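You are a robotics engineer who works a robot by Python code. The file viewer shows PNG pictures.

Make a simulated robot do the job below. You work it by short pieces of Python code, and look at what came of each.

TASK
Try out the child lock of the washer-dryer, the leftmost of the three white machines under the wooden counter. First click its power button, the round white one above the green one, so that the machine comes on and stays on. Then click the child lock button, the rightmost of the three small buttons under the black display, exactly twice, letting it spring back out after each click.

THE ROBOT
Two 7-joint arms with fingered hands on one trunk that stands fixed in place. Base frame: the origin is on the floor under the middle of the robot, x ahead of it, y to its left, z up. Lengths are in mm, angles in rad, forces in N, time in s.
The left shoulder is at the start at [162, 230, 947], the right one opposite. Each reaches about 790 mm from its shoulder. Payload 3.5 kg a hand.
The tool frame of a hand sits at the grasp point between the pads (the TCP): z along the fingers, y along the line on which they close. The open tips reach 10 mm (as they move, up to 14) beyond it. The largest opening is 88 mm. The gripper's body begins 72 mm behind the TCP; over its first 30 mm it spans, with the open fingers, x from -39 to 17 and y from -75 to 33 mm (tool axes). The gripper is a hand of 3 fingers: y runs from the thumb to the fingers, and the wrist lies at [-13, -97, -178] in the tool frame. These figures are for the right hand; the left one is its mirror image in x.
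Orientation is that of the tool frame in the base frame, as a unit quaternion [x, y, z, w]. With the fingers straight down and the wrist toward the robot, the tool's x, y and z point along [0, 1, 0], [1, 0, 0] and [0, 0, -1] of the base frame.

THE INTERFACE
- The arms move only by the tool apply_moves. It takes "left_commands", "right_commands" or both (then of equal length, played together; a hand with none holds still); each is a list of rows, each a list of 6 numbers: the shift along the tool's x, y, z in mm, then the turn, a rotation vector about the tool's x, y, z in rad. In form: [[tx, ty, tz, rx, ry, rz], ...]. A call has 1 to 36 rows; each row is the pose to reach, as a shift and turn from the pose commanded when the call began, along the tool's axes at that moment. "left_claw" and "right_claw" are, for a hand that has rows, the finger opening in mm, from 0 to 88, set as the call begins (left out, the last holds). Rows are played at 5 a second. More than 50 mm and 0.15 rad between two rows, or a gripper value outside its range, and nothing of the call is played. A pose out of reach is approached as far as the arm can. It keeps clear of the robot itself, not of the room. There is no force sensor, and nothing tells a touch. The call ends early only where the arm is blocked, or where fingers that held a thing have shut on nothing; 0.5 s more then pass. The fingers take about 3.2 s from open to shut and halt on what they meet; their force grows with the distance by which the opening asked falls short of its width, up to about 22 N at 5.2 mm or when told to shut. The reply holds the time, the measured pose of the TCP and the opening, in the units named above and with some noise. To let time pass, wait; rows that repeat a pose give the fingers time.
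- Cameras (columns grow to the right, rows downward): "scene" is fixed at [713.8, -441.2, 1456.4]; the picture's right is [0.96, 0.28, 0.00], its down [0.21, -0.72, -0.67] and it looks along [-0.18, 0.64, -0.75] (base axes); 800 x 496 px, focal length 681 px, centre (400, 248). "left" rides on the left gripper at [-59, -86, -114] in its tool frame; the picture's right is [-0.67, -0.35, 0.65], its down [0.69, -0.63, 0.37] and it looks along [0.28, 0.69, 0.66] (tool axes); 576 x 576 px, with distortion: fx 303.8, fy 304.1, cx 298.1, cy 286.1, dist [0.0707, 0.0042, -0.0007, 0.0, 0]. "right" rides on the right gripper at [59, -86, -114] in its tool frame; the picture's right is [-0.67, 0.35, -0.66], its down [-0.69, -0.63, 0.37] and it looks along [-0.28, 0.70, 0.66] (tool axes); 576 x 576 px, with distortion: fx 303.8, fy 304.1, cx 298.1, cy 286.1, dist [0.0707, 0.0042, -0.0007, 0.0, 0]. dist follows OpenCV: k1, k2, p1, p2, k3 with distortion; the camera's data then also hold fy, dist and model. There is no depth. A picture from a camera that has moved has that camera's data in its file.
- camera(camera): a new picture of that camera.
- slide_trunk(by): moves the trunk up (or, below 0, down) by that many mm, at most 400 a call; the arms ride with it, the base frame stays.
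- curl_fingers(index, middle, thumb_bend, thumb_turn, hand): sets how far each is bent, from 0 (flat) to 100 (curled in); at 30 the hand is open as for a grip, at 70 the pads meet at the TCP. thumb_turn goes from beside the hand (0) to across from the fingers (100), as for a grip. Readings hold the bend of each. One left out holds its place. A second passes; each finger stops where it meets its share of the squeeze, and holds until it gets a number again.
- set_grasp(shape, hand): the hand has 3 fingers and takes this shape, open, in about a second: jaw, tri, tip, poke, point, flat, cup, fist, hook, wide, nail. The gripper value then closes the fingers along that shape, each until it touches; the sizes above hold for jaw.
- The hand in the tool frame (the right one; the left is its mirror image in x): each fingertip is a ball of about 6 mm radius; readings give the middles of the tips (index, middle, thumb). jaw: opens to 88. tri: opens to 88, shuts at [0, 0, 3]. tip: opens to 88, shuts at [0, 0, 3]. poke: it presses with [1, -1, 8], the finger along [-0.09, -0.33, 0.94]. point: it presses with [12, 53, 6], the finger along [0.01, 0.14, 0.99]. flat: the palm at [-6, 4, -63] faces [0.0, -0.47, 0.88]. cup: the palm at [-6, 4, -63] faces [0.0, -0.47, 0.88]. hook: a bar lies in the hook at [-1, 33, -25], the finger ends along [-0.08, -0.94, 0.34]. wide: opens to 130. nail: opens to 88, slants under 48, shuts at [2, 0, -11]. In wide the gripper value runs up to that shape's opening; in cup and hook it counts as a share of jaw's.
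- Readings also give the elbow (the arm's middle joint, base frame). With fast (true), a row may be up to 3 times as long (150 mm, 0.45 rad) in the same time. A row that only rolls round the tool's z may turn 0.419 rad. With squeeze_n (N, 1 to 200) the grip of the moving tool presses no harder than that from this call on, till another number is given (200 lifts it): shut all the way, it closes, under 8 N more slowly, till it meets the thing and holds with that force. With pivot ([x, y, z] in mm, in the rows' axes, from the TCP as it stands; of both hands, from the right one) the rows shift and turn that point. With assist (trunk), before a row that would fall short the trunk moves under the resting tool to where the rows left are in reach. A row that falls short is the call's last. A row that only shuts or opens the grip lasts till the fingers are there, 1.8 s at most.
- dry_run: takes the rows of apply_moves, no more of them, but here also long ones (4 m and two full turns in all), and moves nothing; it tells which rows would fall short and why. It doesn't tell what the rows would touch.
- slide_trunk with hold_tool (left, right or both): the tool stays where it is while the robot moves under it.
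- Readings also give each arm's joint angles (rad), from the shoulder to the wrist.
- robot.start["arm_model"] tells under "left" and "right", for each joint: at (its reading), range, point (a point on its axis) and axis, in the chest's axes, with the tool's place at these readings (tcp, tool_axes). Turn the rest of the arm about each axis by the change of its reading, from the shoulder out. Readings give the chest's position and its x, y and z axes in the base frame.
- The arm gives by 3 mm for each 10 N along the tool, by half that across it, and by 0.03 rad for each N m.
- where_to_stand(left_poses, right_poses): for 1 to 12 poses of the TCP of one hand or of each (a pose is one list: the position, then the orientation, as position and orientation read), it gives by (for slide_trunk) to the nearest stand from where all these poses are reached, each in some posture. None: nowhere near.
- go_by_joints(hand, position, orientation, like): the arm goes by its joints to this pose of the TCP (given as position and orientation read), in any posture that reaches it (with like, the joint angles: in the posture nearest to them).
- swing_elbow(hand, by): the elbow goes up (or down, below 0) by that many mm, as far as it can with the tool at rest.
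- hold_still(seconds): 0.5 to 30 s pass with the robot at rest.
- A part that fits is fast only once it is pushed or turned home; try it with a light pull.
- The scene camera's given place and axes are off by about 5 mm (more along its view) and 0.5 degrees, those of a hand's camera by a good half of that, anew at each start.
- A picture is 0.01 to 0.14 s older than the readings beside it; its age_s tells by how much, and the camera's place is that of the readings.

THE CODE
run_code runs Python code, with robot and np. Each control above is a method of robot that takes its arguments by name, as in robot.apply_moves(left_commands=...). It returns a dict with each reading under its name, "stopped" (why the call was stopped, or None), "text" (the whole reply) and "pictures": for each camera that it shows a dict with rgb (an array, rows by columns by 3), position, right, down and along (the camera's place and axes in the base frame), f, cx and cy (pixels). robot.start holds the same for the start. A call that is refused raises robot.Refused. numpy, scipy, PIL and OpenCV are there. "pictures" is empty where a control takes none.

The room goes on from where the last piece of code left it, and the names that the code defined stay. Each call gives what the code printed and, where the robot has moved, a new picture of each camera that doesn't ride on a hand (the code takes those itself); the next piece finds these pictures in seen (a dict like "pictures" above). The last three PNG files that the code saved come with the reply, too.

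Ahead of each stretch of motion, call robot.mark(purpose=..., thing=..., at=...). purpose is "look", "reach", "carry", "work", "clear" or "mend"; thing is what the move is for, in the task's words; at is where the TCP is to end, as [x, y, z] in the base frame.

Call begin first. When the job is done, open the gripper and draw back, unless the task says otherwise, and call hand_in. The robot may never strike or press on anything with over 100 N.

Request:
begin()

```text
The code runs in /workdir/runs/start0.
time: 0.0
left_position: [469.3, 144.8, 999.5]
left_orientation: [0.706, 0.708, 0.0, 0.0]
left_width: 87.7
left_shape: jaw
left_bend: [30.0, 30.0, 30.0, 97.0]
left_fingertips: [[-5.0, 48.4, 2.2], [8.7, 51.0, 2.6], [0.1, -49.8, 2.0]]
left_joint angles: [2.47, 1.37, -1.11, 2.199, 2.454, -2.145, 2.143]
left_elbow: [334.4, 431.2, 1090.8]
right_position: [507.6, -238.3, 1024.4]
right_orientation: [0.707, 0.707, 0.0, -0.001]
right_width: 87.3
right_shape: jaw
right_bend: [30.0, 30.0, 30.0, 97.0]
right_fingertips: [[5.2, 48.9, 1.6], [-8.6, 49.8, 2.6], [0.4, -50.3, 0.4]]
right_joint angles: [2.203, 1.555, -0.852, 2.037, -2.269, 2.22, -2.911]
right_elbow: [305.0, -473.3, 1053.3]
trunk travel left (down, up): [-42.0, 412.0]
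chest position: [104.5, 1.1, 937.2]
chest axes: [[0.9011, 0.0005, -0.4336], [-0.0004, 1.0, 0.0003], [0.4336, -0.0001, 0.9011]]
at 0 s; pictures: scene
```

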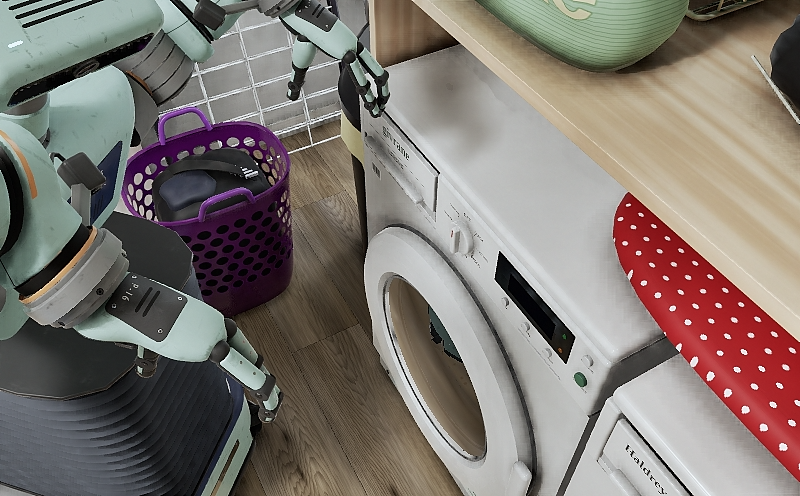

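```python
from PIL import Image
import cv2, json
print(robot.start.keys())
print(robot.start["arm_model"])
P={}
for c in ["scene","left","right"]:
    r=robot.camera(camera=c)
    p=r["pictures"][c]; P[c]=p
    print(c,{k:v for k,v in p.items() if k!="rgb"})
im=Image.fromarray(P["scene"]["rgb"]).crop((470,230,650,430)).resize((1080,1200),Image.BICUBIC); im.save("s.png")
Image.fromarray(P["left"]["rgb"]).resize((1152,1152),Image.BICUBIC).save("l.png")
Image.fromarray(P["right"]["rgb"]).resize((1152,1152),Image.BICUBIC).save("r.png")
```

```text
dict_keys(['stopped', 'text', 'time', 'left_position', 'left_orientation', 'left_width', 'left_shape', 'left_bend', 'left_fingertips', 'left_joint angles', 'left_elbow', 'right_position', 'right_orientation', 'right_width', 'right_shape', 'right_bend', 'right_fingertips', 'right_joint angles', 'right_elbow', 'trunk travel left (down, up)', 'chest position', 'chest axes', 'pictures', 'arm_model'])
{'left': {'at': [2.46982, 1.37061, -1.11038, 2.19999, 2.45323, -2.14431, 2.14274], 'range': [[-1.15192, 2.96706], [-0.40143, 2.56563], [-2.56563, 2.56563], [0.03491, 2.51327], [-2.86234, 2.86234], [-2.86234, 2.86234], [-3.00197, 3.00197]], 'point': [[35.1, 173.3, -0.3], [47.4, 230.2, 33.6], [74.1, 295.9, 89.6], [140.4, 429.8, 241.0], [143.9, 346.4, 288.2], [131.7, 157.3, 331.5], [180.7, 157.2, 306.4]], 'axis': [[0.0013, -0.9554, -0.2952], [-0.7856, -0.1837, 0.5908], [-0.2955, -0.7276, -0.6191], [0.9453, -0.1292, -0.2994], [0.0625, 0.9729, -0.2226], [-0.777, 0.4676, -0.4215], [-0.8905, 0.0002, 0.455]], 'slides': [False, False, False, False, False, False, False], 'tcp': [296.6, 144.5, 213.9], 'tool_axes': [[-0.0006, 1.0, -0.0017], [0.8993, 0.0013, 0.4373], [0.4373, -0.0013, -0.8993]]}, 'right': {'at': [2.20278, 1.55526, -0.85085, 2.0361, -2.2698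, 2.21971, -2.91069], 'range': [[-1.15192, 2.96706], [-0.40143, 2.56563], [-2.56563, 2.56563], [0.03491, 2.51327], [-2.86234, 2.86234], [-2.86234, 2.86234], [-3.00197, 3.00197]], 'point': [[35.1, -172.7, -0.2], [51.0, -230.7, 30.1], [73.4, -307.9, 71.5], [131.0, -473.3, 192.2], [144.6, -412.4, 265.2], [154.8, -250.2, 371.8], [203.7, -250.2, 346.7]], 'axis': [[-0.0016, -0.9553, 0.2958], [0.5944, -0.2388, -0.7679], [0.248, -0.8539, 0.4575], [-0.9513, -0.1254, 0.2817], [0.0525, 0.8346, 0.5484], [0.3549, 0.8429, -0.4045], [0.8903, 0.0, -0.4554]], 'slides': [False, False, False, False, False, False, False], 'tcp': [319.6, -237.5, 254.1], 'tool_axes': [[-0.0003, 1.0, -0.0004], [0.8995, 0.0004, 0.437], [0.437, -0.0003, -0.8995]]}}
scene {'position': array([ 713.8, -441.2, 1456.4]), 'right': array([0.961 , 0.2765, 0.    ]), 'down': array([ 0.2062, -0.7169, -0.666 ]), 'along': array([-0.1841,  0.64  , -0.746 ]), 'f': 681.4, 'cx': 400.0, 'cy': 248.0, 'age_s': 0.113}
left {'position': array([ 382.8,   85.5, 1112.9]), 'right': array([-0.3476, -0.671 , -0.655 ]), 'down': array([-0.6312,  0.6839, -0.3658]), 'along': array([ 0.6934,  0.2863, -0.6613]), 'f': 303.8, 'cx': 298.1, 'cy': 286.1, 'fy': 304.1, 'dist': array([ 0.0707,  0.0042, -0.0007,  0.    ,  0.    ]), 'model': 'radial', 'age_s': 0.111}
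right {'position': array([ 422.1, -179. , 1138.9]), 'right': array([ 0.3491, -0.6697,  0.6554]), 'down': array([-0.6285, -0.6861, -0.3664]), 'along': array([ 0.6951, -0.2841, -0.6604]), 'f': 303.8, 'cx': 298.1, 'cy': 286.1, 'fy': 304.1, 'dist': array([ 0.0707,  0.0042, -0.0007,  0.    ,  0.    ]), 'model': 'radial', 'age_s': 0.117}
at 0 s; pictures: s.png, l.png, r.png
```

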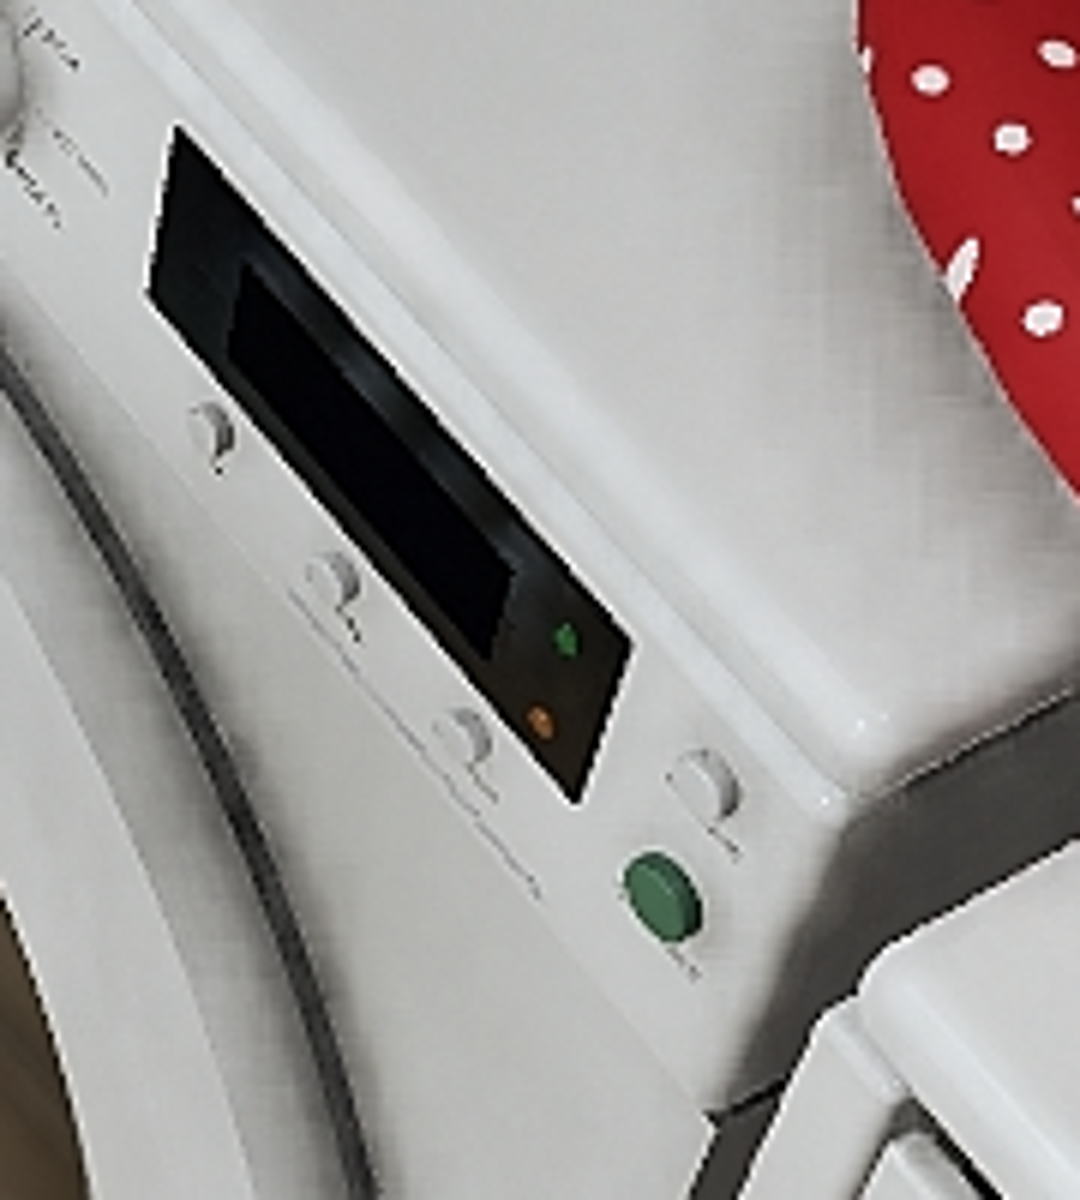

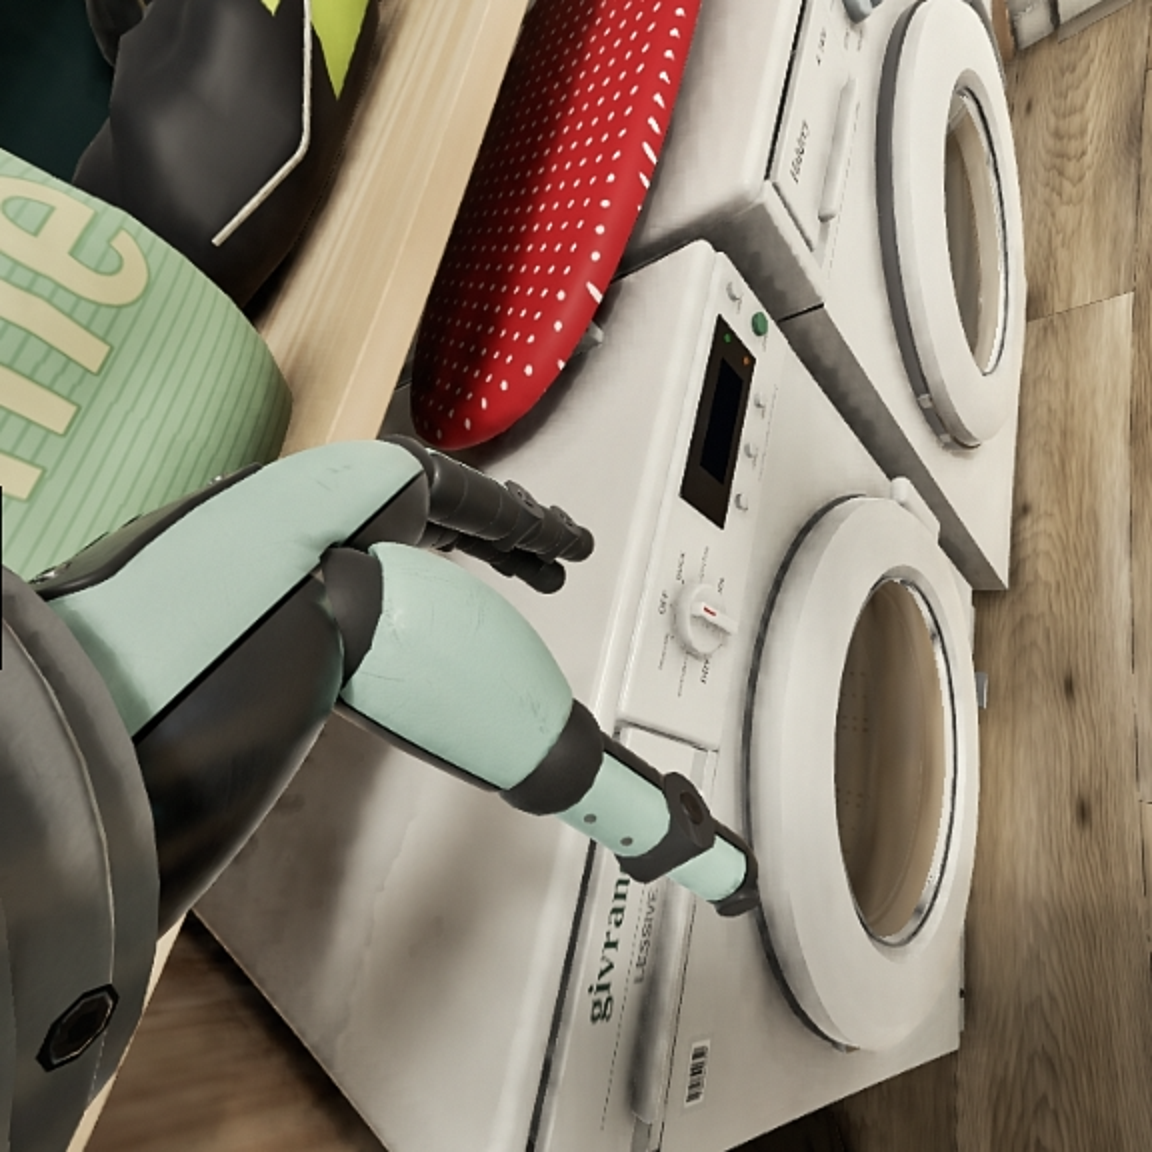

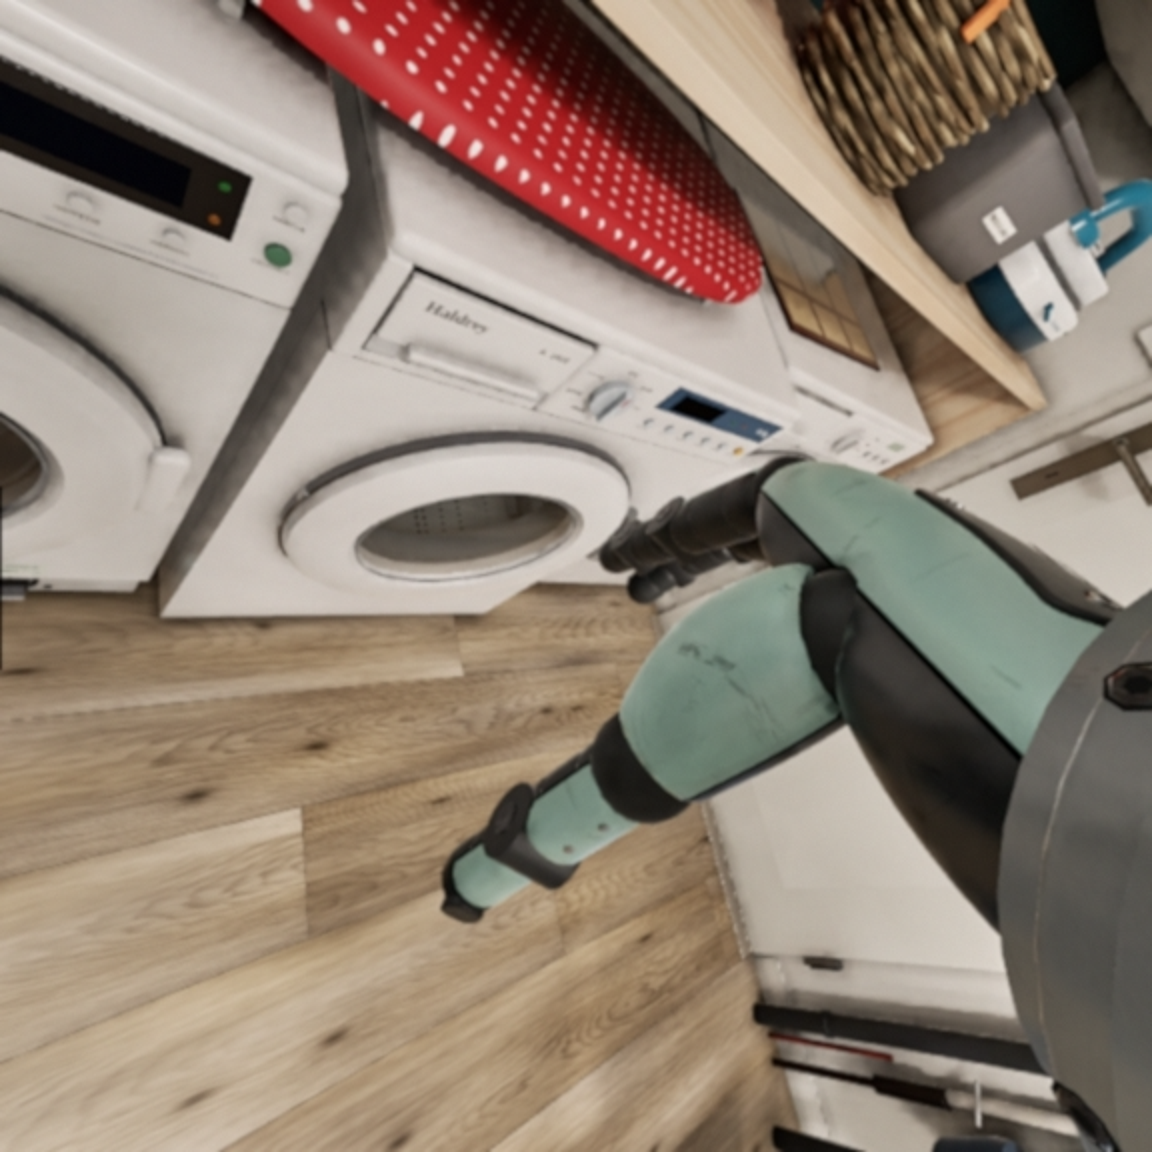

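```python
def avgpic(c,n=6):
    acc=[];
    for i in range(n):
        p=robot.camera(camera=c)["pictures"][c]; acc.append(p)
    q=dict(acc[-1]); q["rgb"]=np.mean([a["rgb"].astype(float) for a in acc],0).round().astype(np.uint8)
    for k in ["position","right","down","along"]:
        q[k]=np.mean([a[k] for a in acc],0)
    return q
A={c:avgpic(c) for c in ["scene","left","right"]}
def crop(p,box,s,name):
    im=Image.fromarray(p["rgb"]).crop(box); im=im.resize((im.width*s,im.height*s),Image.BICUBIC); im.save(name)
crop(A["left"],(320,115,420,275),8,"l.png")
crop(A["right"],(0,20,190,170),6,"r.png")
crop(A["scene"],(480,240,620,420),7,"s.png")
for c in A: print(c,{k:v for k,v in A[c].items() if k in("position","right","down","along")})
```

```text
scene {'position': array([ 713.8, -441.2, 1456.4]), 'right': array([0.961 , 0.2765, 0.    ]), 'down': array([ 0.2062, -0.7169, -0.666 ]), 'along': array([-0.1841,  0.64  , -0.746 ])}
left {'position': array([ 382.8,   85.5, 1112.9]), 'right': array([-0.3476, -0.671 , -0.655 ]), 'down': array([-0.6312,  0.6839, -0.3658]), 'along': array([ 0.6934,  0.2863, -0.6613])}
right {'position': array([ 422.1, -179. , 1138.9]), 'right': array([ 0.3491, -0.6697,  0.6554]), 'down': array([-0.6285, -0.6861, -0.3664]), 'along': array([ 0.6951, -0.2841, -0.6604])}
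at 0 s; pictures: l.png, r.png, s.png
```

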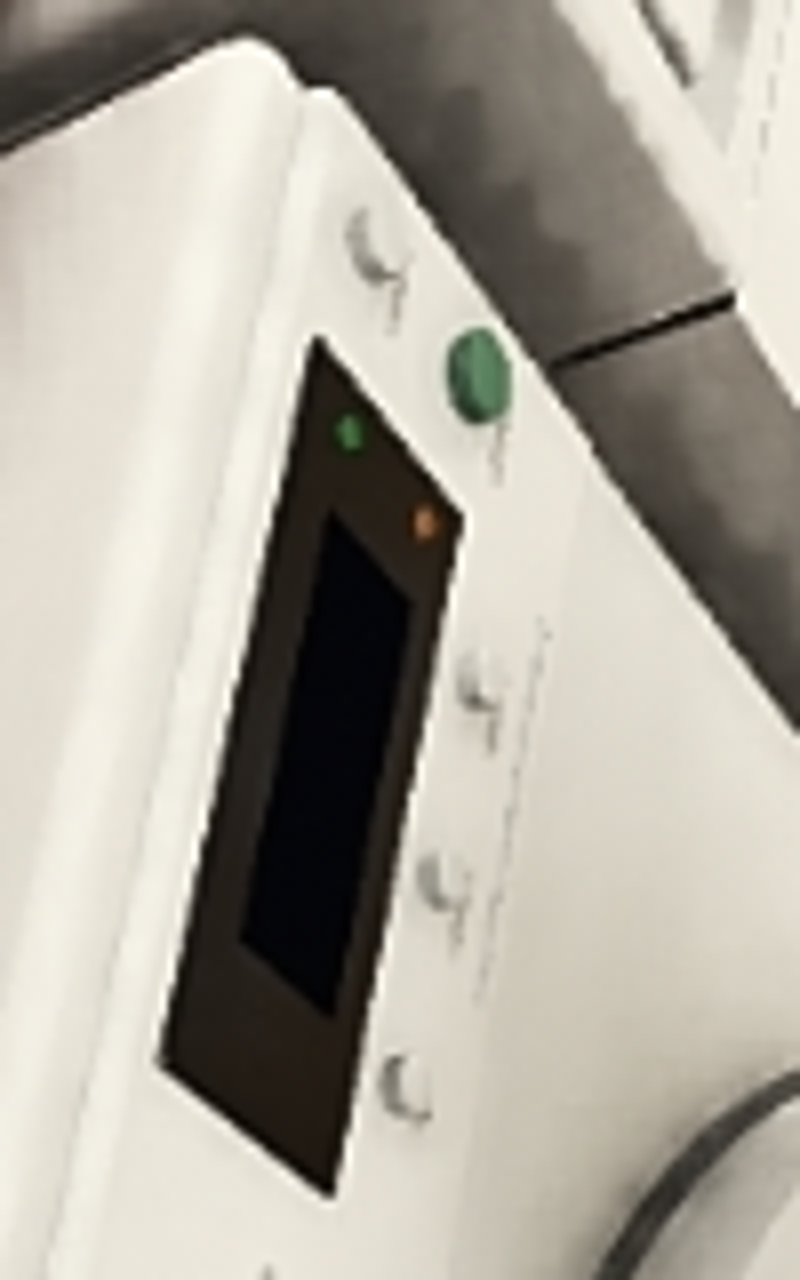

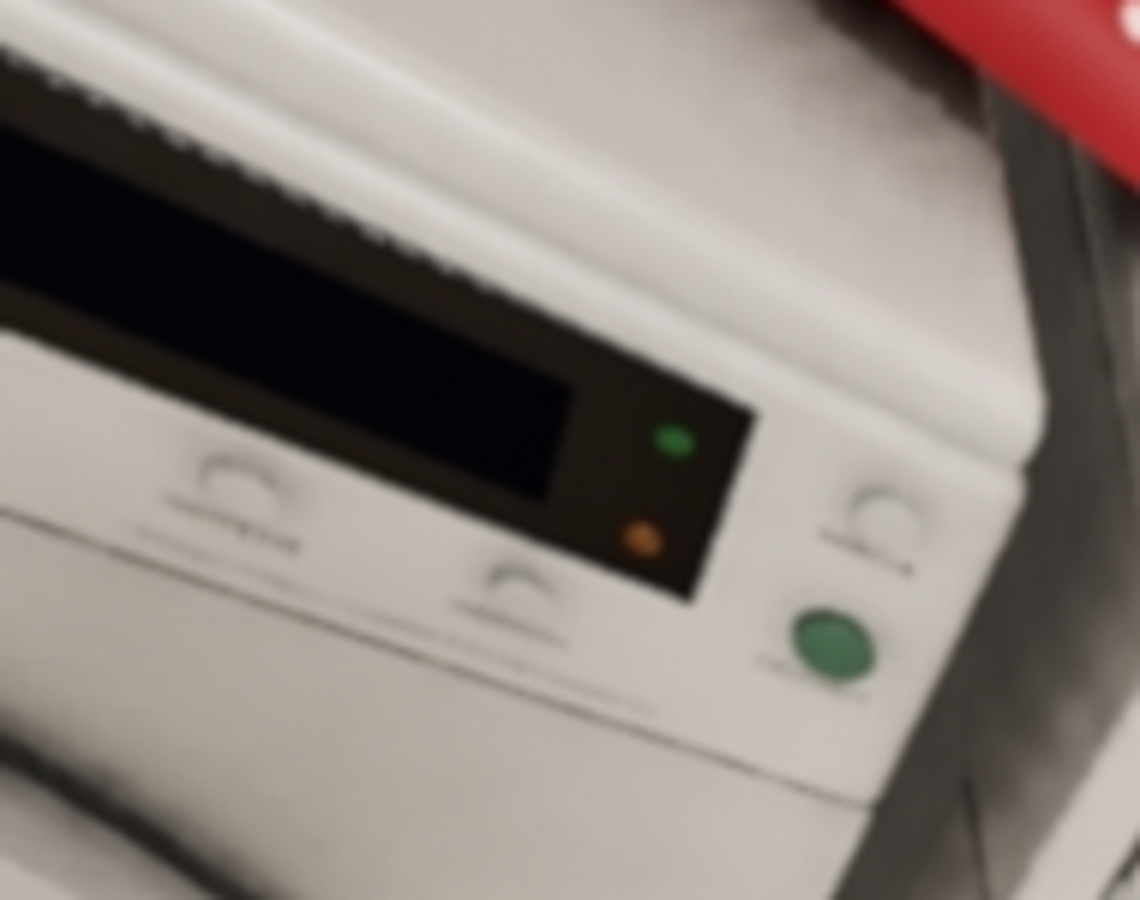

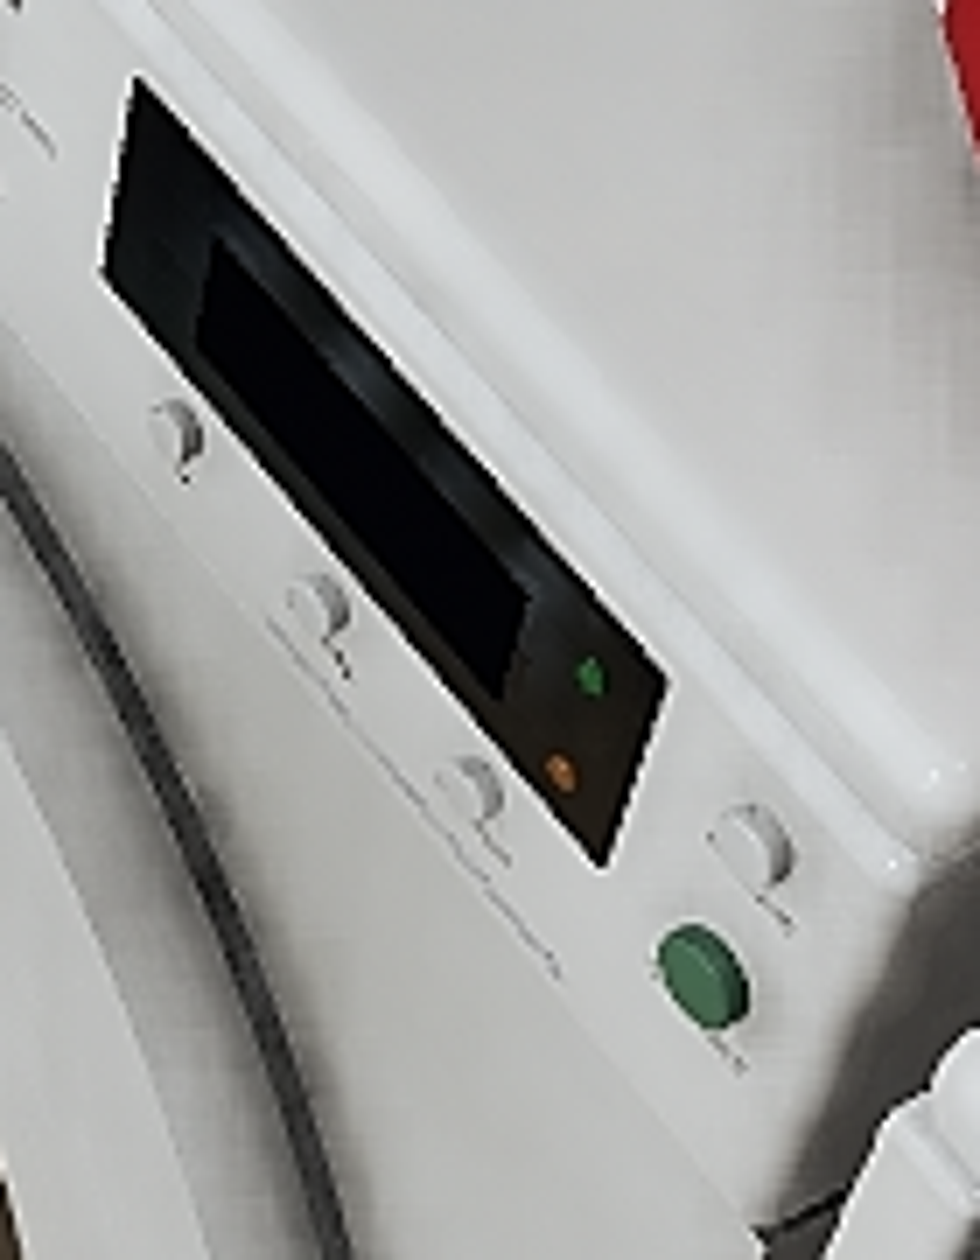

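```python
from scipy.spatial.transform import Rotation as Rot
def Rcam(p):
    M=np.array([p["right"],p["down"],p["along"]]).T
    u,_,vt=np.linalg.svd(M); return u@vt
def ray(p,uv):
    fy=p.get("fy",p["f"])
    K=np.array([[p["f"],0,p["cx"]],[0,fy,p["cy"]],[0,0,1]])
    d=np.array(p.get("dist",np.zeros(5)),float)
    n=cv2.undistortPoints(np.array([[uv]],float),K,d)[0,0]
    v=Rcam(p)@np.array([n[0],n[1],1]); return np.array(p["position"],float),v/np.linalg.norm(v)
def proj(p,X):
    fy=p.get("fy",p["f"])
    K=np.array([[p["f"],0,p["cx"]],[0,fy,p["cy"]],[0,0,1]])
    d=np.array(p.get("dist",np.zeros(5)),float)
    Xc=(np.atleast_2d(X)-p["position"])@Rcam(p)
    return cv2.projectPoints(Xc.astype(float),np.zeros(3),np.zeros(3),K,d)[0][:,0,:].squeeze()
def tri(obs):
    M=np.zeros((3,3));b=np.zeros(3)
    for p,uv in obs:
        o,v=ray(p,uv); N=np.eye(3)-np.outer(v,v); M+=N;b+=N@o
    X=np.linalg.solve(M,b)
    return X,[np.round(proj(p,X)-uv,1) for p,uv in obs]
L=lambda x,y:(320+x/8,115+y/8)
Rr=lambda x,y:(x/6,20+y/6)
S=lambda x,y:(480+x/7,240+y/7)
F={
 "dTR":dict(left=L(316,334),right=Rr(759,410),scene=S(670,681)),
 "dBR":dict(left=L(465,517),right=Rr(693,604),scene=S(603,872)),
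 "dTL":dict(left=L(157,1064),scene=S(136,73)),
 "dBL":dict(left=L(334,1200),scene=S(100,272)),
 "ledG":dict(left=L(349,432),right=Rr(674,441),scene=S(590,676)),
 "ledO":dict(left=L(425,522),right=Rr(642,539),scene=S(561,774)),
 "green":dict(left=L(484,375),right=Rr(833,649),scene=S(696,980)),
 "power":dict(left=L(383,243),right=Rr(886,523),scene=S(745,850)),
 "b3":dict(left=L(487,679),right=Rr(520,594),scene=S(464,797)),
 "b2":dict(left=L(447,876),right=Rr(237,489),scene=S(313,610)),
 "b1":dict(left=L(410,1085),scene=S(169,435)),
 "iTR":dict(left=L(331,510),right=Rr(574,385),scene=S(529,598)),
 "iBR":dict(left=L(412,603),right=Rr(546,503),scene=S(499,702)),
}
X={}
for k,o in F.items():
    X[k],e=tri([(A[c],uv) for c,uv in o.items()]); print(k,np.round(X[k],1),e)
    if len(o)==3:
        print("    pairs",[ (a[0]+b[0],np.round(tri([(A[a],o[a]),(A[b],o[b])])[0],1)) for a,b in [("left","right"),("left","scene"),("right","scene")]])
```

```text
dTR [782.8  24.6 824.5] [array([ 0.8, -0. ]), array([-1.1, -2.9]), array([-0.1,  1.8])]
    pairs [('lr', array([786.7,  24.5, 820.9])), ('ls', array([782.3,  25.7, 826. ])), ('rs', array([782.2,  24. , 824.6]))]
dBR [782.4  24.2 768.9] [array([ 0.7, -0.1]), array([-1.2, -2.2]), array([-0. ,  1.5])]
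    pairs [('lr', array([786.5,  24.1, 764.7])), ('ls', array([781.9,  25.3, 770.3])), ('rs', array([781.7,  23.2, 769.6]))]
dTL [677.5 129.9 826.1] [array([0.1, 0. ]), array([ 0.1, -0.1])]
dBL [676.9 129.3 770.8] [array([0., 0.]), array([ 0., -0.])]
ledG [771.9  31.6 811.4] [array([1.3, 0. ]), array([-1.4, -3.5]), array([0.1, 1.8])]
    pairs [('lr', array([776.9,  31.7, 806.8])), ('ls', array([771.4,  32.8, 813.4])), ('rs', array([771. ,  30.6, 811.6]))]
ledO [772.   31.5 783.5] [array([1., 0.]), array([-1.1, -2.8]), array([0.1, 1.5])]
    pairs [('lr', array([776.2,  31.6, 779.3])), ('ls', array([771.6,  32.5, 785.2])), ('rs', array([771.3,  30.7, 783.6]))]
green [798.7   3.  775.9] [array([1., 0.]), array([-0.9, -2.6]), array([-0.1,  1.7])]
    pairs [('lr', array([803.2,   2.7, 771.5])), ('ls', array([798.3,   4.1, 777.6])), ('rs', array([797.9,   2.2, 776. ]))]
power [798.9   3.3 814.8] [array([ 1.1, -0.1]), array([-1. , -2.7]), array([0.1, 1.6])]
    pairs [('lr', array([803.7,   3.1, 810.8])), ('ls', array([798.4,   4.5, 816.3])), ('rs', array([798. ,   2.3, 815.1]))]
b3 [759.1  42.6 755.7] [array([ 0.8, -0.2]), array([-1.3, -1.8]), array([0.4, 0.9])]
    pairs [('lr', array([763.1,  43. , 751.7])), ('ls', array([758.7,  43.5, 756.7])), ('rs', array([758.2,  41.2, 756.9]))]
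b2 [727.8  74.2 755.8] [array([1.1, 0. ]), array([-1.4, -2.5]), array([0.3, 1. ])]
    pairs [('lr', array([731.6,  74.9, 751.5])), ('ls', array([727.4,  75. , 757.3])), ('rs', array([727. ,  73. , 756.3]))]
b1 [695.7 106.4 757.3] [array([0.3, 0. ]), array([ 0.2, -0.2])]
iTR [760.3  44.  812.2] [array([ 0.8, -0.2]), array([-1.6, -2.9]), array([0.2, 1.6])]
    pairs [('lr', array([764.8,  44.3, 808.1])), ('ls', array([759.7,  45.1, 813.6])), ('rs', array([759.5,  42.8, 813. ]))]
iBR [760.4  43.7 782.2] [array([ 1. , -0.1]), array([-1.6, -3. ]), array([0.1, 1.7])]
    pairs [('lr', array([765.2,  44. , 777.3])), ('ls', array([759.8,  44.9, 783.9])), ('rs', array([759.5,  42.5, 782.9]))]
at 0 s; pictures: none, as the robot has not moved
```

```python
n=np.array([1,1,0])/np.sqrt(2); rt=np.array([1,-1,0])/np.sqrt(2); up=np.array([0,0,1.])
p0=np.array(robot.start["right_position"]); R0=Rot.from_quat(robot.start["right_orientation"])
def orient(roll,pitch,yaw):
    # roll 0: tool y up ; roll 90: tool y to the right. pitch>0: points downward; yaw>0: points to the right
    z=n; y=np.cos(np.radians(roll))*up+np.sin(np.radians(roll))*rt; x=np.cross(y,z)
    R=Rot.from_matrix(np.array([x,y,z]).T)
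    return Rot.from_rotvec(-up*np.radians(yaw))*Rot.from_rotvec(-rt*np.radians(pitch))*R
def row(pc,Rc,p,R):
    return list(map(float,np.r_[Rc.inv().apply(p-pc),(Rc.inv()*R).as_rotvec()]))
for roll,pitch,yaw in [(90,0,0),(90,10,10),(60,5,8),(45,5,5),(30,5,5),(0,5,0),(120,10,10)]:
    R=orient(roll,pitch,yaw)
    rows=[row(p0,R0,X["power"]-n*70,R),row(p0,R0,X["power"]-n*0,R),row(p0,R0,X["b3"]-n*30,R),row(p0,R0,X["b3"],R)]
    r=robot.dry_run(right_commands=rows)
    print(roll,pitch,yaw,"turn",round((R0.inv()*R).magnitude(),2),"z",R.apply([0,0,1]).round(2),"finger",R.apply([-.09,-.33,.94]).round(2)); print("   ",r["text"])
```

```text
90 0 0 turn 1.72 z [ 0.71  0.71 -0.  ] finger [ 0.43  0.9  -0.09]
    right hand would fall short: row 1, 2, 3, 4 (row 1: joint 5 at its end (1 is at the shoulder); short by 148.0 mm and 0.681 rad; another posture of the arm reaches the last pose; with assist the robot looks for a place from which the rows are in reach)
right fingertips at the last pose, as now bent (base frame): [[794.0, 10.0, 762.0], [796.0, 9.0, 748.0], [723.0, 79.0, 757.0]]
90 10 10 turn 1.65 z [ 0.81  0.56 -0.17] finger [ 0.56  0.79 -0.25]
    right hand would fall short: row 1, 2, 3, 4 (row 1: joint 5 at its end (1 is at the shoulder); short by 146.0 mm and 0.646 rad; another posture of the arm reaches the last pose; with assist the robot looks for a place from which the rows are in reach)
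right fingertips at the last pose, as now bent (base frame): [[788.0, 4.0, 762.0], [788.0, 3.0, 748.0], [730.0, 84.0, 757.0]]
60 5 8 turn 1.53 z [ 0.8   0.6  -0.09] finger [ 0.59  0.74 -0.32]
    right hand would fall short: row 1, 2, 3, 4 (row 1: joint 5 at its end (1 is at the shoulder); short by 186.0 mm and 0.768 rad; another posture of the arm reaches the last pose; with assist the robot looks for a place from which the rows are in reach)
right fingertips at the last pose, as now bent (base frame): [[786.0, 14.0, 786.0], [790.0, 7.0, 774.0], [731.0, 77.0, 732.0]]
45 5 5 turn 1.49 z [ 0.76  0.64 -0.09] finger [ 0.59  0.72 -0.38]
    right hand would fall short: row 1, 2, 3, 4 (row 1: joint 5 at its end (1 is at the shoulder); short by 190.0 mm and 0.768 rad; another posture of the arm reaches the last pose; with assist the robot looks for a place from which the rows are in reach)
right fingertips at the last pose, as now bent (base frame): [[782.0, 22.0, 795.0], [789.0, 14.0, 786.0], [734.0, 68.0, 722.0]]
30 5 5 turn 1.49 z [ 0.76  0.64 -0.09] finger [ 0.64  0.65 -0.41]
    right hand would fall short: row 1, 2, 3, 4 (row 1: joint 5 at its end (1 is at the shoulder); short by 193.0 mm and 0.785 rad; another posture of the arm reaches the last pose; with assist the robot looks for a place from which the rows are in reach)
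right fingertips at the last pose, as now bent (base frame): [[775.0, 31.0, 802.0], [784.0, 22.0, 796.0], [740.0, 60.0, 714.0]]
0 5 0 turn 1.64 z [ 0.7   0.7  -0.09] finger [ 0.71  0.58 -0.41]
    right hand would fall short: row 1, 2, 3 (row 1: joint 5 at its end (1 is at the shoulder); short by 185.0 mm and 0.82 rad; another posture of the arm reaches the last pose; with assist the robot looks for a place from which the rows are in reach)
right fingertips at the last pose, as now bent (base frame): [[759.0, 51.0, 806.0], [770.0, 42.0, 807.0], [756.0, 40.0, 707.0]]
120 10 10 turn 1.94 z [ 0.81  0.56 -0.17] finger [ 0.58  0.81 -0.08]
    every row is in reach
right fingertips at the last pose, as now bent (base frame): [[783.0, 5.0, 737.0], [778.0, 9.0, 724.0], [738.0, 81.0, 781.0]]
at 0 s; pictures: scene
```

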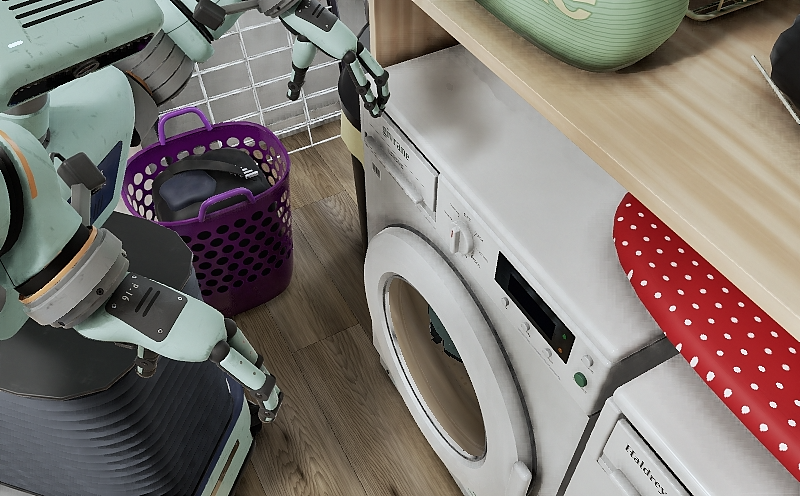

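```python
from scipy.optimize import least_squares
AM=robot.start["arm_model"]["right"]
Cp=np.array(robot.start["chest position"]); Cx=np.array(robot.start["chest axes"]).T
def fk(q):
    Rm=np.eye(3); t=np.zeros(3); pts=[]
    for i in range(7):
        a=np.array(AM["axis"][i]);a/=np.linalg.norm(a); pt=np.array(AM["point"][i])
        pts.append(Cp+Cx@(Rm@pt+t))
        Ri=Rot.from_rotvec(a*(q[i]-AM["at"][i])).as_matrix()
        t=t+Rm@(pt-Ri@pt); Rm=Rm@Ri
    return Cp+Cx@(Rm@np.array(AM["tcp"])+t), Rot.from_matrix(Cx@Rm@np.array(AM["tool_axes"]).T), np.array(pts)
q0=np.array(robot.start["right_joint angles"])
print(fk(q0)[0],fk(q0)[1].as_quat()); print(fk(q0)[2].round())
for roll in [95,105,115,125]:
  for pitch,yaw in [(0,10),(0,18),(8,10),(8,18),(15,15)]:
    R=orient(roll,pitch,yaw)
    rows=[row(p0,R0,X["power"]-n*70,R),row(p0,R0,X["power"]+n*10,R),row(p0,R0,X["b3"]-n*30,R),row(p0,R0,X["b3"]+10*n,R)]
    r=robot.dry_run(right_commands=rows)
    print(roll,pitch,yaw,"turn",round((R0.inv()*R).magnitude(),2),"finger",R.apply([-.09,-.33,.94]).round(2),r["text"].split("\n")[0][:130])
```

```text
[ 502.52743619 -236.0749707  1027.02304358] [7.06449875e-01 7.07762087e-01 3.80529592e-04 1.12154398e-03]
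[[ 136. -172.  922.]
 [ 164. -230.  942.]
 [ 202. -307.  970.]
 [ 306. -472. 1053.]
 [ 350. -411. 1113.]
 [ 405. -249. 1205.]
 [ 438. -249. 1161.]]
95 0 10 turn 1.82 finger [ 0.58  0.81 -0.06] right hand would fall short: row 1, 2, 3, 4 (row 1: joint 5 at its end (1 is at the shoulder); short by 160.0 mm and 0.785 rad; an
95 0 18 turn 1.89 finger [ 0.68  0.73 -0.06] right hand would fall short: row 1, 2, 3, 4 (row 1: joint 5 at its end (1 is at the shoulder); short by 170.0 mm and 0.873 rad; an
95 8 10 turn 1.72 finger [ 0.56  0.8  -0.19] right hand would fall short: row 1, 2, 3, 4 (row 1: joint 5 at its end (1 is at the shoulder); short by 142.0 mm and 0.663 rad; an
95 8 18 turn 1.79 finger [ 0.67  0.72 -0.19] right hand would fall short: row 1, 2, 3, 4 (row 1: joint 1, 3, 5 at its end (1 is at the shoulder); short by 135.0 mm and 0.646 r
95 15 15 turn 1.68 finger [ 0.6   0.74 -0.3 ] right hand would fall short: row 1 (row 1: joint 3, 5 at its end (1 is at the shoulder); short by 92.0 mm and 0.419 rad; another p
105 0 10 turn 1.91 finger [ 0.57  0.82 -0.  ] right hand would fall short: row 1, 2, 3, 4 (row 1: joint 5 at its end (1 is at the shoulder); short by 147.0 mm and 0.75 rad; ano
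105 0 18 turn 1.98 finger [ 0.68  0.73 -0.  ] right hand would fall short: row 1, 2, 3, 4 (row 1: joint 5 at its end (1 is at the shoulder); short by 157.0 mm and 0.82 rad; ano
105 8 10 turn 1.81 finger [ 0.57  0.81 -0.13] right hand would fall short: row 1, 2, 3, 4 (row 1: joint 5 at its end (1 is at the shoulder); short by 115.0 mm and 0.559 rad; an
105 8 18 turn 1.89 finger [ 0.67  0.73 -0.13] right hand would fall short: row 1 (row 1: joint 3, 5 at its end (1 is at the shoulder); short by 95.0 mm and 0.489 rad; another p
105 15 15 turn 1.78 finger [ 0.61  0.75 -0.24] every row is in reach
115 0 10 turn 2.0 finger [0.58 0.82 0.06] right hand would fall short: row 1, 2, 3, 4 (row 1: joint 5 at its end (1 is at the shoulder); short by 123.0 mm and 0.663 rad; an
115 0 18 turn 2.07 finger [0.68 0.73 0.06] right hand would fall short: row 1, 2 (row 1: joint 5 at its end (1 is at the shoulder); short by 131.0 mm and 0.733 rad; another 
115 8 10 turn 1.91 finger [ 0.58  0.81 -0.07] right hand would fall short: row 1 (row 1: joint 5 at its end (1 is at the shoulder); short by 77.0 mm and 0.401 rad; another post
115 8 18 turn 1.99 finger [ 0.68  0.73 -0.07] every row is in reach
115 15 15 turn 1.89 finger [ 0.63  0.75 -0.19] every row is in reach
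125 0 10 turn 2.09 finger [0.59 0.8  0.12] right hand would fall short: row 1, 2, 3, 4 (row 1: joint 5 at its end (1 is at the shoulder); short by 89.0 mm and 0.506 rad; ano
125 0 18 turn 2.18 finger [0.69 0.71 0.12] right hand would fall short: row 1 (row 1: joint 5 at its end (1 is at the shoulder); short by 99.0 mm and 0.576 rad; another post
125 8 10 turn 2.01 finger [ 0.59  0.81 -0.02] every row is in reach
125 8 18 turn 2.1 finger [ 0.7   0.72 -0.02] every row is in reach
125 15 15 turn 2.01 finger [ 0.65  0.75 -0.13] every row is in reach
at 0 s; pictures: scene
```

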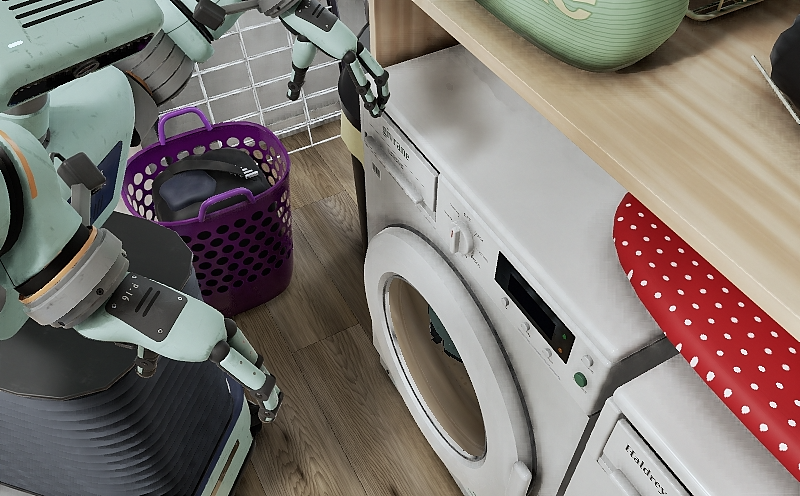

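```python
def nz(Xp): return np.round([Xp@n,Xp@rt,Xp[2]],1)
def edge(obs):
    M=np.zeros((2,2));b=np.zeros(2)
    for p,uv in obs:
        o,v=ray(p,uv); o=np.array([o@n,o[2]]); v=np.array([v@n,v[2]]); v/=np.linalg.norm(v); N=np.eye(2)-np.outer(v,v); M+=N; b+=N@o
    return np.linalg.solve(M,b)
print("counter lower edge",edge([(A["scene"],(627,190)),(A["left"],(440/2,265/2)),(A["right"],(700/2,110/2))]))
print("door handle",nz(tri([(A["scene"],(521,469)),(A["left"],(902/2,486/2)),(A["right"],(170/2,456/2))])[0]))
print("dial",nz(tri([(A["scene"],(453,238)),(A["left"],(722/2,622/2))])[0]))
for k in X: print(k,nz(X[k]))
lo=np.array(AM["range"])[:,0]; hi=np.array(AM["range"])[:,1]
off=p0-fk(q0)[0]
def ik(p,R,q):
    def f(x):
        pp,RR,_=fk(x); m=(x-(lo+hi)/2)/((hi-lo)/2)
        return np.r_[(pp+off-p),(RR.inv()*R).as_rotvec()*300,(x-q)*2,1.0*m**8]
    s=least_squares(f,np.clip(q,lo+1e-4,hi-1e-4),bounds=(lo,hi)); return s.x,np.linalg.norm(s.fun[:6])
for o in [(120,12,10),(125,15,12)]:
    R=orient(*o); pe=X["power"]-n*70; q=q0.copy(); rv=(R0.inv()*R).as_rotvec()
    for s in np.linspace(0,1,21)[1:]:
        q,e=ik(p0+(pe-p0)*s,R0*Rot.from_rotvec(rv*s),q)
        if round(s*20)%4==0: print(round(s,2),q.round(2),round(e,1),"elbow",fk(q)[2][3].round(),"wrist",fk(q)[2][5].round())
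    for pe in [X["power"],X["b3"]]:
        q,e=ik(pe,R,q); print("  ",q.round(2),round(e,1),"elbow",fk(q)[2][3].round(),"wrist",fk(q)[2][5].round(),nz(fk(q)[2][5]))
```

```text
counter lower edge [ 615.02630869 1005.27794301]
door handle [538.9 542.  526.4]
dial [550.4 312.9 786.1]
dTR [570.9 536.1 824.5]
dBR [570.3 536.1 768.9]
dTL [570.9 387.3 826.1]
dBL [570.  387.2 770.8]
ledG [568.2 523.4 811.4]
ledO [568.2 523.6 783.5]
green [566.8 562.6 775.9]
power [567.2 562.6 814.8]
b3 [566.9 506.6 755.7]
b2 [567.1 462.2 755.8]
b1 [567.2 416.7 757.3]
iTR [568.8 506.5 812.2]
iBR [568.6 506.7 782.2]
0.2 [ 2.    1.5  -0.81  2.09 -2.28  1.94 -2.33] 0.0 elbow [ 327. -470. 1026.] wrist [ 437. -234. 1149.]
0.4 [ 1.83  1.38 -0.81  2.12 -2.46  1.76 -1.8 ] 0.0 elbow [ 356. -458.  992.] wrist [ 465. -209. 1087.]
0.6 [ 1.79  1.25 -0.97  2.09 -2.71  1.62 -1.24] 0.0 elbow [ 386. -435.  966.] wrist [ 492. -173. 1020.]
0.8 [ 2.04  1.11 -1.48  1.97 -2.86  1.4  -0.46] 0.1 elbow [ 416. -388.  997.] wrist [ 521. -124.  954.]
1.0 [ 2.33  0.77 -2.04  1.71 -2.86  1.22  0.41] 0.0 elbow [ 444. -283. 1042.] wrist [556. -65. 891.]
   [ 2.29  0.56 -2.01  1.35 -2.68  1.08  0.32] 0.0 elbow [ 456. -224. 1020.] wrist [606. -16. 891.] [417.3 439.6 891. ]
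   [ 2.28  0.4  -2.12  1.39 -2.76  1.17  0.53] 0.0 elbow [ 456. -180. 1002.] wrist [566.  24. 832.] [417.  383.7 831.9]
0.2 [ 2.02  1.49 -0.83  2.08 -2.3   1.97 -2.33] 0.0 elbow [ 330. -467. 1028.] wrist [ 438. -231. 1151.]
0.4 [ 1.87  1.37 -0.84  2.1  -2.47  1.82 -1.79] 0.0 elbow [ 360. -453.  996.] wrist [ 467. -204. 1091.]
0.6 [ 1.84  1.23 -1.    2.06 -2.69  1.69 -1.23] 0.0 elbow [ 391. -428.  973.] wrist [ 496. -166. 1028.]
0.8 [ 1.97  1.07 -1.34  1.93 -2.83  1.53 -0.57] 0.0 elbow [ 421. -384.  980.] wrist [ 527. -117.  966.]
1.0 [ 2.16  0.82 -1.75  1.68 -2.83  1.36  0.14] 0.0 elbow [ 450. -305. 1004.] wrist [563. -58. 907.]
   [ 2.17  0.59 -1.76  1.31 -2.68  1.22  0.08] 0.0 elbow [ 462. -239.  991.] wrist [612.  -9. 907.] [426.7 439.3 907.1]
   [ 2.17  0.46 -1.9   1.36 -2.75  1.27  0.31] 0.0 elbow [ 463. -201.  979.] wrist [573.  30. 848.] [426.4 383.4 848. ]
at 0 s; pictures: none, as the robot has not moved
```

```python
rng=np.random.default_rng(0)
def iks(p,R,w=2):
    out=[]
    for t in range(10):
        qs=q0.copy(); qs[4:]=rng.uniform(lo[4:],hi[4:]); qs[:4]=[1.5,0.8,-0.8,1.5]
        def f(x):
            pp,RR,_=fk(x); m=(x-(lo+hi)/2)/((hi-lo)/2)
            return np.r_[(pp+off-p),(RR.inv()*R).as_rotvec()*300,(x-q0)*.5,3.0*m**6]
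        s=least_squares(f,qs,bounds=(lo,hi),max_nfev=60)
        if np.linalg.norm(s.fun[:6])<1 and not any(np.abs(s.x-o).max()<0.1 for o in out): out.append(s.x)
    return out
for o in [(0,-5,0),(45,-3,8),(70,0,10),(90,5,10),(135,18,8),(150,20,5)]:
    R=orient(*o); print(o,"finger",R.apply([-.09,-.33,.94]).round(2))
    for q in iks(X["power"]-n*70,R):
        print("   ",q.round(2),"dq",np.abs(q-q0).max().round(2),"elbow",fk(q)[2][3].round(),"wrist",fk(q)[2][5].round())
```

```text
(0, -5, 0) finger [ 0.75  0.62 -0.25]
    [ 1.7   0.73 -1.77  1.13 -1.01 -1.59 -2.66] dq 3.81 elbow [ 445. -318.  866.] wrist [ 634. -172.  705.]
    [ 1.34  0.67 -1.02  1.13  0.74  1.12 -0.21] dq 3.01 elbow [ 407. -331.  781.] wrist [ 634. -172.  705.]
    [ 1.15 -0.12  0.52  1.12  2.35 -1.16 -1.69] dq 4.62 elbow [ 347. -159.  701.] wrist [ 634. -172.  705.]
    [ 1.22  0.57 -0.73  1.12  0.46  0.97 -0.03] dq 2.88 elbow [ 390. -317.  748.] wrist [ 634. -172.  705.]
    [ 1.19  0.54 -0.66  1.12 -2.27 -0.94 -2.62] dq 3.16 elbow [ 385. -312.  741.] wrist [ 634. -172.  705.]
    [ 1.17  0.51 -0.6   1.12  0.29  0.92  0.08] dq 2.99 elbow [ 382. -307.  734.] wrist [ 634. -172.  705.]
(45, -3, 8) finger [ 0.66  0.71 -0.25]
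    [ 1.79  0.73 -1.79  1.48 -0.22 -1.74 -2.49] dq 3.96 elbow [ 452. -311.  888.] wrist [ 570. -101.  731.]
    [ 1.25  0.62 -0.95  1.47  1.6   1.13 -0.53] dq 3.87 elbow [ 393. -326.  757.] wrist [ 570. -101.  731.]
    [ 1.1   0.46 -0.65  1.46  1.49  0.85 -0.52] dq 3.76 elbow [ 363. -299.  712.] wrist [ 570. -101.  731.]
    [ 1.04  0.37 -0.52  1.46  1.42  0.73 -0.5 ] dq 3.69 elbow [ 349. -282.  695.] wrist [ 570. -101.  731.]
    [ 0.98  0.23 -0.34  1.46 -1.58 -0.53  2.98] dq 5.89 elbow [ 330. -250.  676.] wrist [ 570. -101.  731.]
    [ 0.93 -0.07  0.02  1.45 -2.58 -0.21 -2.8 ] dq 2.43 elbow [ 300. -175.  664.] wrist [ 570. -101.  731.]
(70, 0, 10) finger [ 0.61  0.77 -0.2 ]
    [ 1.81  0.75 -1.69  1.62  0.11 -1.72 -2.4 ] dq 3.94 elbow [ 453. -314.  900.] wrist [549. -75. 772.]
    [ 0.94 -0.11 -0.05  1.59 -0.87 -0.48  2.21] dq 5.12 elbow [ 297. -162.  666.] wrist [549. -75. 772.]
    [ 1.23  0.56 -0.83  1.61  2.    1.23 -0.68] dq 4.26 elbow [ 390. -313.  747.] wrist [549. -75. 772.]
(90, 5, 10) finger [ 0.57  0.8  -0.17]
    [ 1.1   0.29 -0.45  1.69  2.26  1.22 -1.05] dq 4.53 elbow [ 360. -254.  701.] wrist [543. -67. 820.]
    [ 1.   -0.1  -0.08  1.68 -0.39 -0.93  2.24] dq 5.15 elbow [ 312. -160.  676.] wrist [543. -67. 820.]
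    [ 1.2   0.46 -0.64  1.69  2.29  1.35 -0.88] dq 4.56 elbow [ 386. -291.  734.] wrist [543. -67. 820.]
(135, 18, 8) finger [ 0.58  0.81 -0.13]
    [ 1.32 -0.22  0.21  1.61  0.18 -1.84  2.68] dq 5.59 elbow [ 362. -107.  741.] wrist [577. -73. 929.]
    [ 2.22  0.85 -1.78  1.64  1.24 -1.17 -2.35] dq 3.51 elbow [ 444. -310. 1021.] wrist [577. -73. 929.]
    [ 2.15  0.86 -1.68  1.64  1.23 -1.24 -2.38] dq 3.5 elbow [ 446. -317. 1004.] wrist [577. -73. 929.]
    [ 2.29  0.83 -1.89  1.64 -2.49  1.1   0.23] dq 3.14 elbow [ 441. -301. 1038.] wrist [577. -73. 929.]
    [ 1.3  -0.05  0.03  1.61  2.29  1.92 -1.49] dq 4.56 elbow [ 379. -151.  736.] wrist [577. -73. 929.]
(150, 20, 5) finger [ 0.58  0.81 -0.1 ]
    [ 1.45 -0.28  0.43  1.54  0.29 -2.02  2.79] dq 5.7 elbow [374. -86. 772.] wrist [598. -89. 951.]
    [ 2.14  0.89 -1.62  1.57 -2.28  1.13  0.03] dq 2.94 elbow [ 444. -325. 1006.] wrist [598. -89. 951.]
    [ 1.39 -0.08  0.17  1.54  2.27  2.11 -1.54] dq 4.54 elbow [ 392. -138.  758.] wrist [598. -89. 951.]
    [ 2.2   0.88 -1.71  1.57  1.49 -1.07 -2.49] dq 3.76 elbow [ 442. -320. 1018.] wrist [598. -89. 951.]
at 0 s; pictures: none, as the robot has not moved
```

```python
Rg=orient(130,15,10)
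pre=X["power"]-n*70
robot.mark(purpose="reach",thing="power button of the washer-dryer",at=[float(v) for v in pre])
r=robot.set_grasp(shape="poke",hand="right"); print(r["text"])
rd0=r
B={c:avgpic(c,3) for c in ["scene","right"]}
def overlay(p,pts,box,s,name,rad=None):
    im=np.array(Image.fromarray(p["rgb"]).crop(box).resize(((box[2]-box[0])*s,(box[3]-box[1])*s),Image.BICUBIC))
    for Xp in pts:
        uv=(proj(p,Xp)-box[:2])*s
        c=tuple(int(round(v)) for v in uv)
        cv2.circle(im,c,2,(255,0,0),-1)
        if rad:
            v=Xp-p["position"]; v/=np.linalg.norm(v); a=np.cross(v,[0,0,1.]); a/=np.linalg.norm(a); b=np.cross(v,a)
            th=np.linspace(0,2*np.pi,40); C=(proj(p,Xp+rad*(np.outer(np.cos(th),a)+np.outer(np.sin(th),b)))-box[:2])*s
            cv2.polylines(im,[C.round().astype(np.int32)],True,(0,255,255),1)
    Image.fromarray(im).save(name)
def tips(r,h="right"): return np.array(r[h+"_position"])+Rot.from_quat(r[h+"_orientation"]).apply(r[h+"_fingertips"])
overlay(B["right"],tips(r),(200,200,480,480),4,"r.png",6)
overlay(B["scene"],tips(r),(190,320,320,450),8,"s.png",6)
def path(pa,Ra,pb,Rb,N):
    rv=(Ra.inv()*Rb).as_rotvec(); t=np.arange(1,N+1)
    w=np.minimum(np.minimum(t,N+1-t),3.0); s=np.cumsum(w)/w.sum()
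    return [row(pa,Ra,pa+(pb-pa)*k,Ra*Rot.from_rotvec(rv*k)) for k in s]
rows=path(p0,R0,pre,Rg,18)
print(np.linalg.norm(np.diff(np.array(rows)[:,3:],axis=0),axis=1).max())
print(robot.dry_run(right_commands=rows+[row(p0,R0,X["power"]+n*5,Rg),row(p0,R0,X["power"]-n*30,Rg),row(p0,R0,X["b3"]-n*30,Rg),row(p0,R0,X["b3"]+5*n,Rg),row(p0,R0,X["b3"]-120*n+40*up,Rg)])["text"])
```

```text
time: 1.6
left_position: [469.6, 144.5, 999.5]
left_orientation: [0.706, 0.708, 0.0, -0.001]
left_width: 87.7
left_shape: jaw
left_bend: [30.0, 30.0, 30.0, 97.0]
left_fingertips: [[-5.0, 48.4, 2.2], [8.7, 51.0, 2.6], [0.1, -49.8, 2.0]]
left_joint angles: [2.47, 1.37, -1.112, 2.199, 2.454, -2.145, 2.143]
left_elbow: [334.3, 429.5, 1096.2]
right_position: [507.6, -238.7, 1024.2]
right_orientation: [0.707, 0.707, 0.0, -0.001]
right_width: 0.1
right_shape: poke
right_bend: [65.0, 91.0, 100.0, 93.0]
right_fingertips: [[0.3, 5.8, 3.7], [-6.7, -3.3, -37.1], [9.7, 2.3, -30.8]]
right_joint angles: [2.201, 1.557, -0.85, 2.035, -2.269, 2.218, -2.911]
right_elbow: [304.2, -474.3, 1051.7]
trunk travel left (down, up): [-42.0, 412.0]
chest position: [104.5, 1.0, 937.2]
chest axes: [[0.9011, 0.0001, -0.4335], [0.0, 1.0, 0.0003], [0.4335, -0.0003, 0.9011]]
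0.12558591722022647
every row is in reach
right fingertips at the last pose, as now bent (base frame): [[679.0, -45.0, 793.0], [639.0, -57.0, 803.0], [655.0, -65.0, 811.0]]
at 2 s; pictures: scene, r.png, s.png
```

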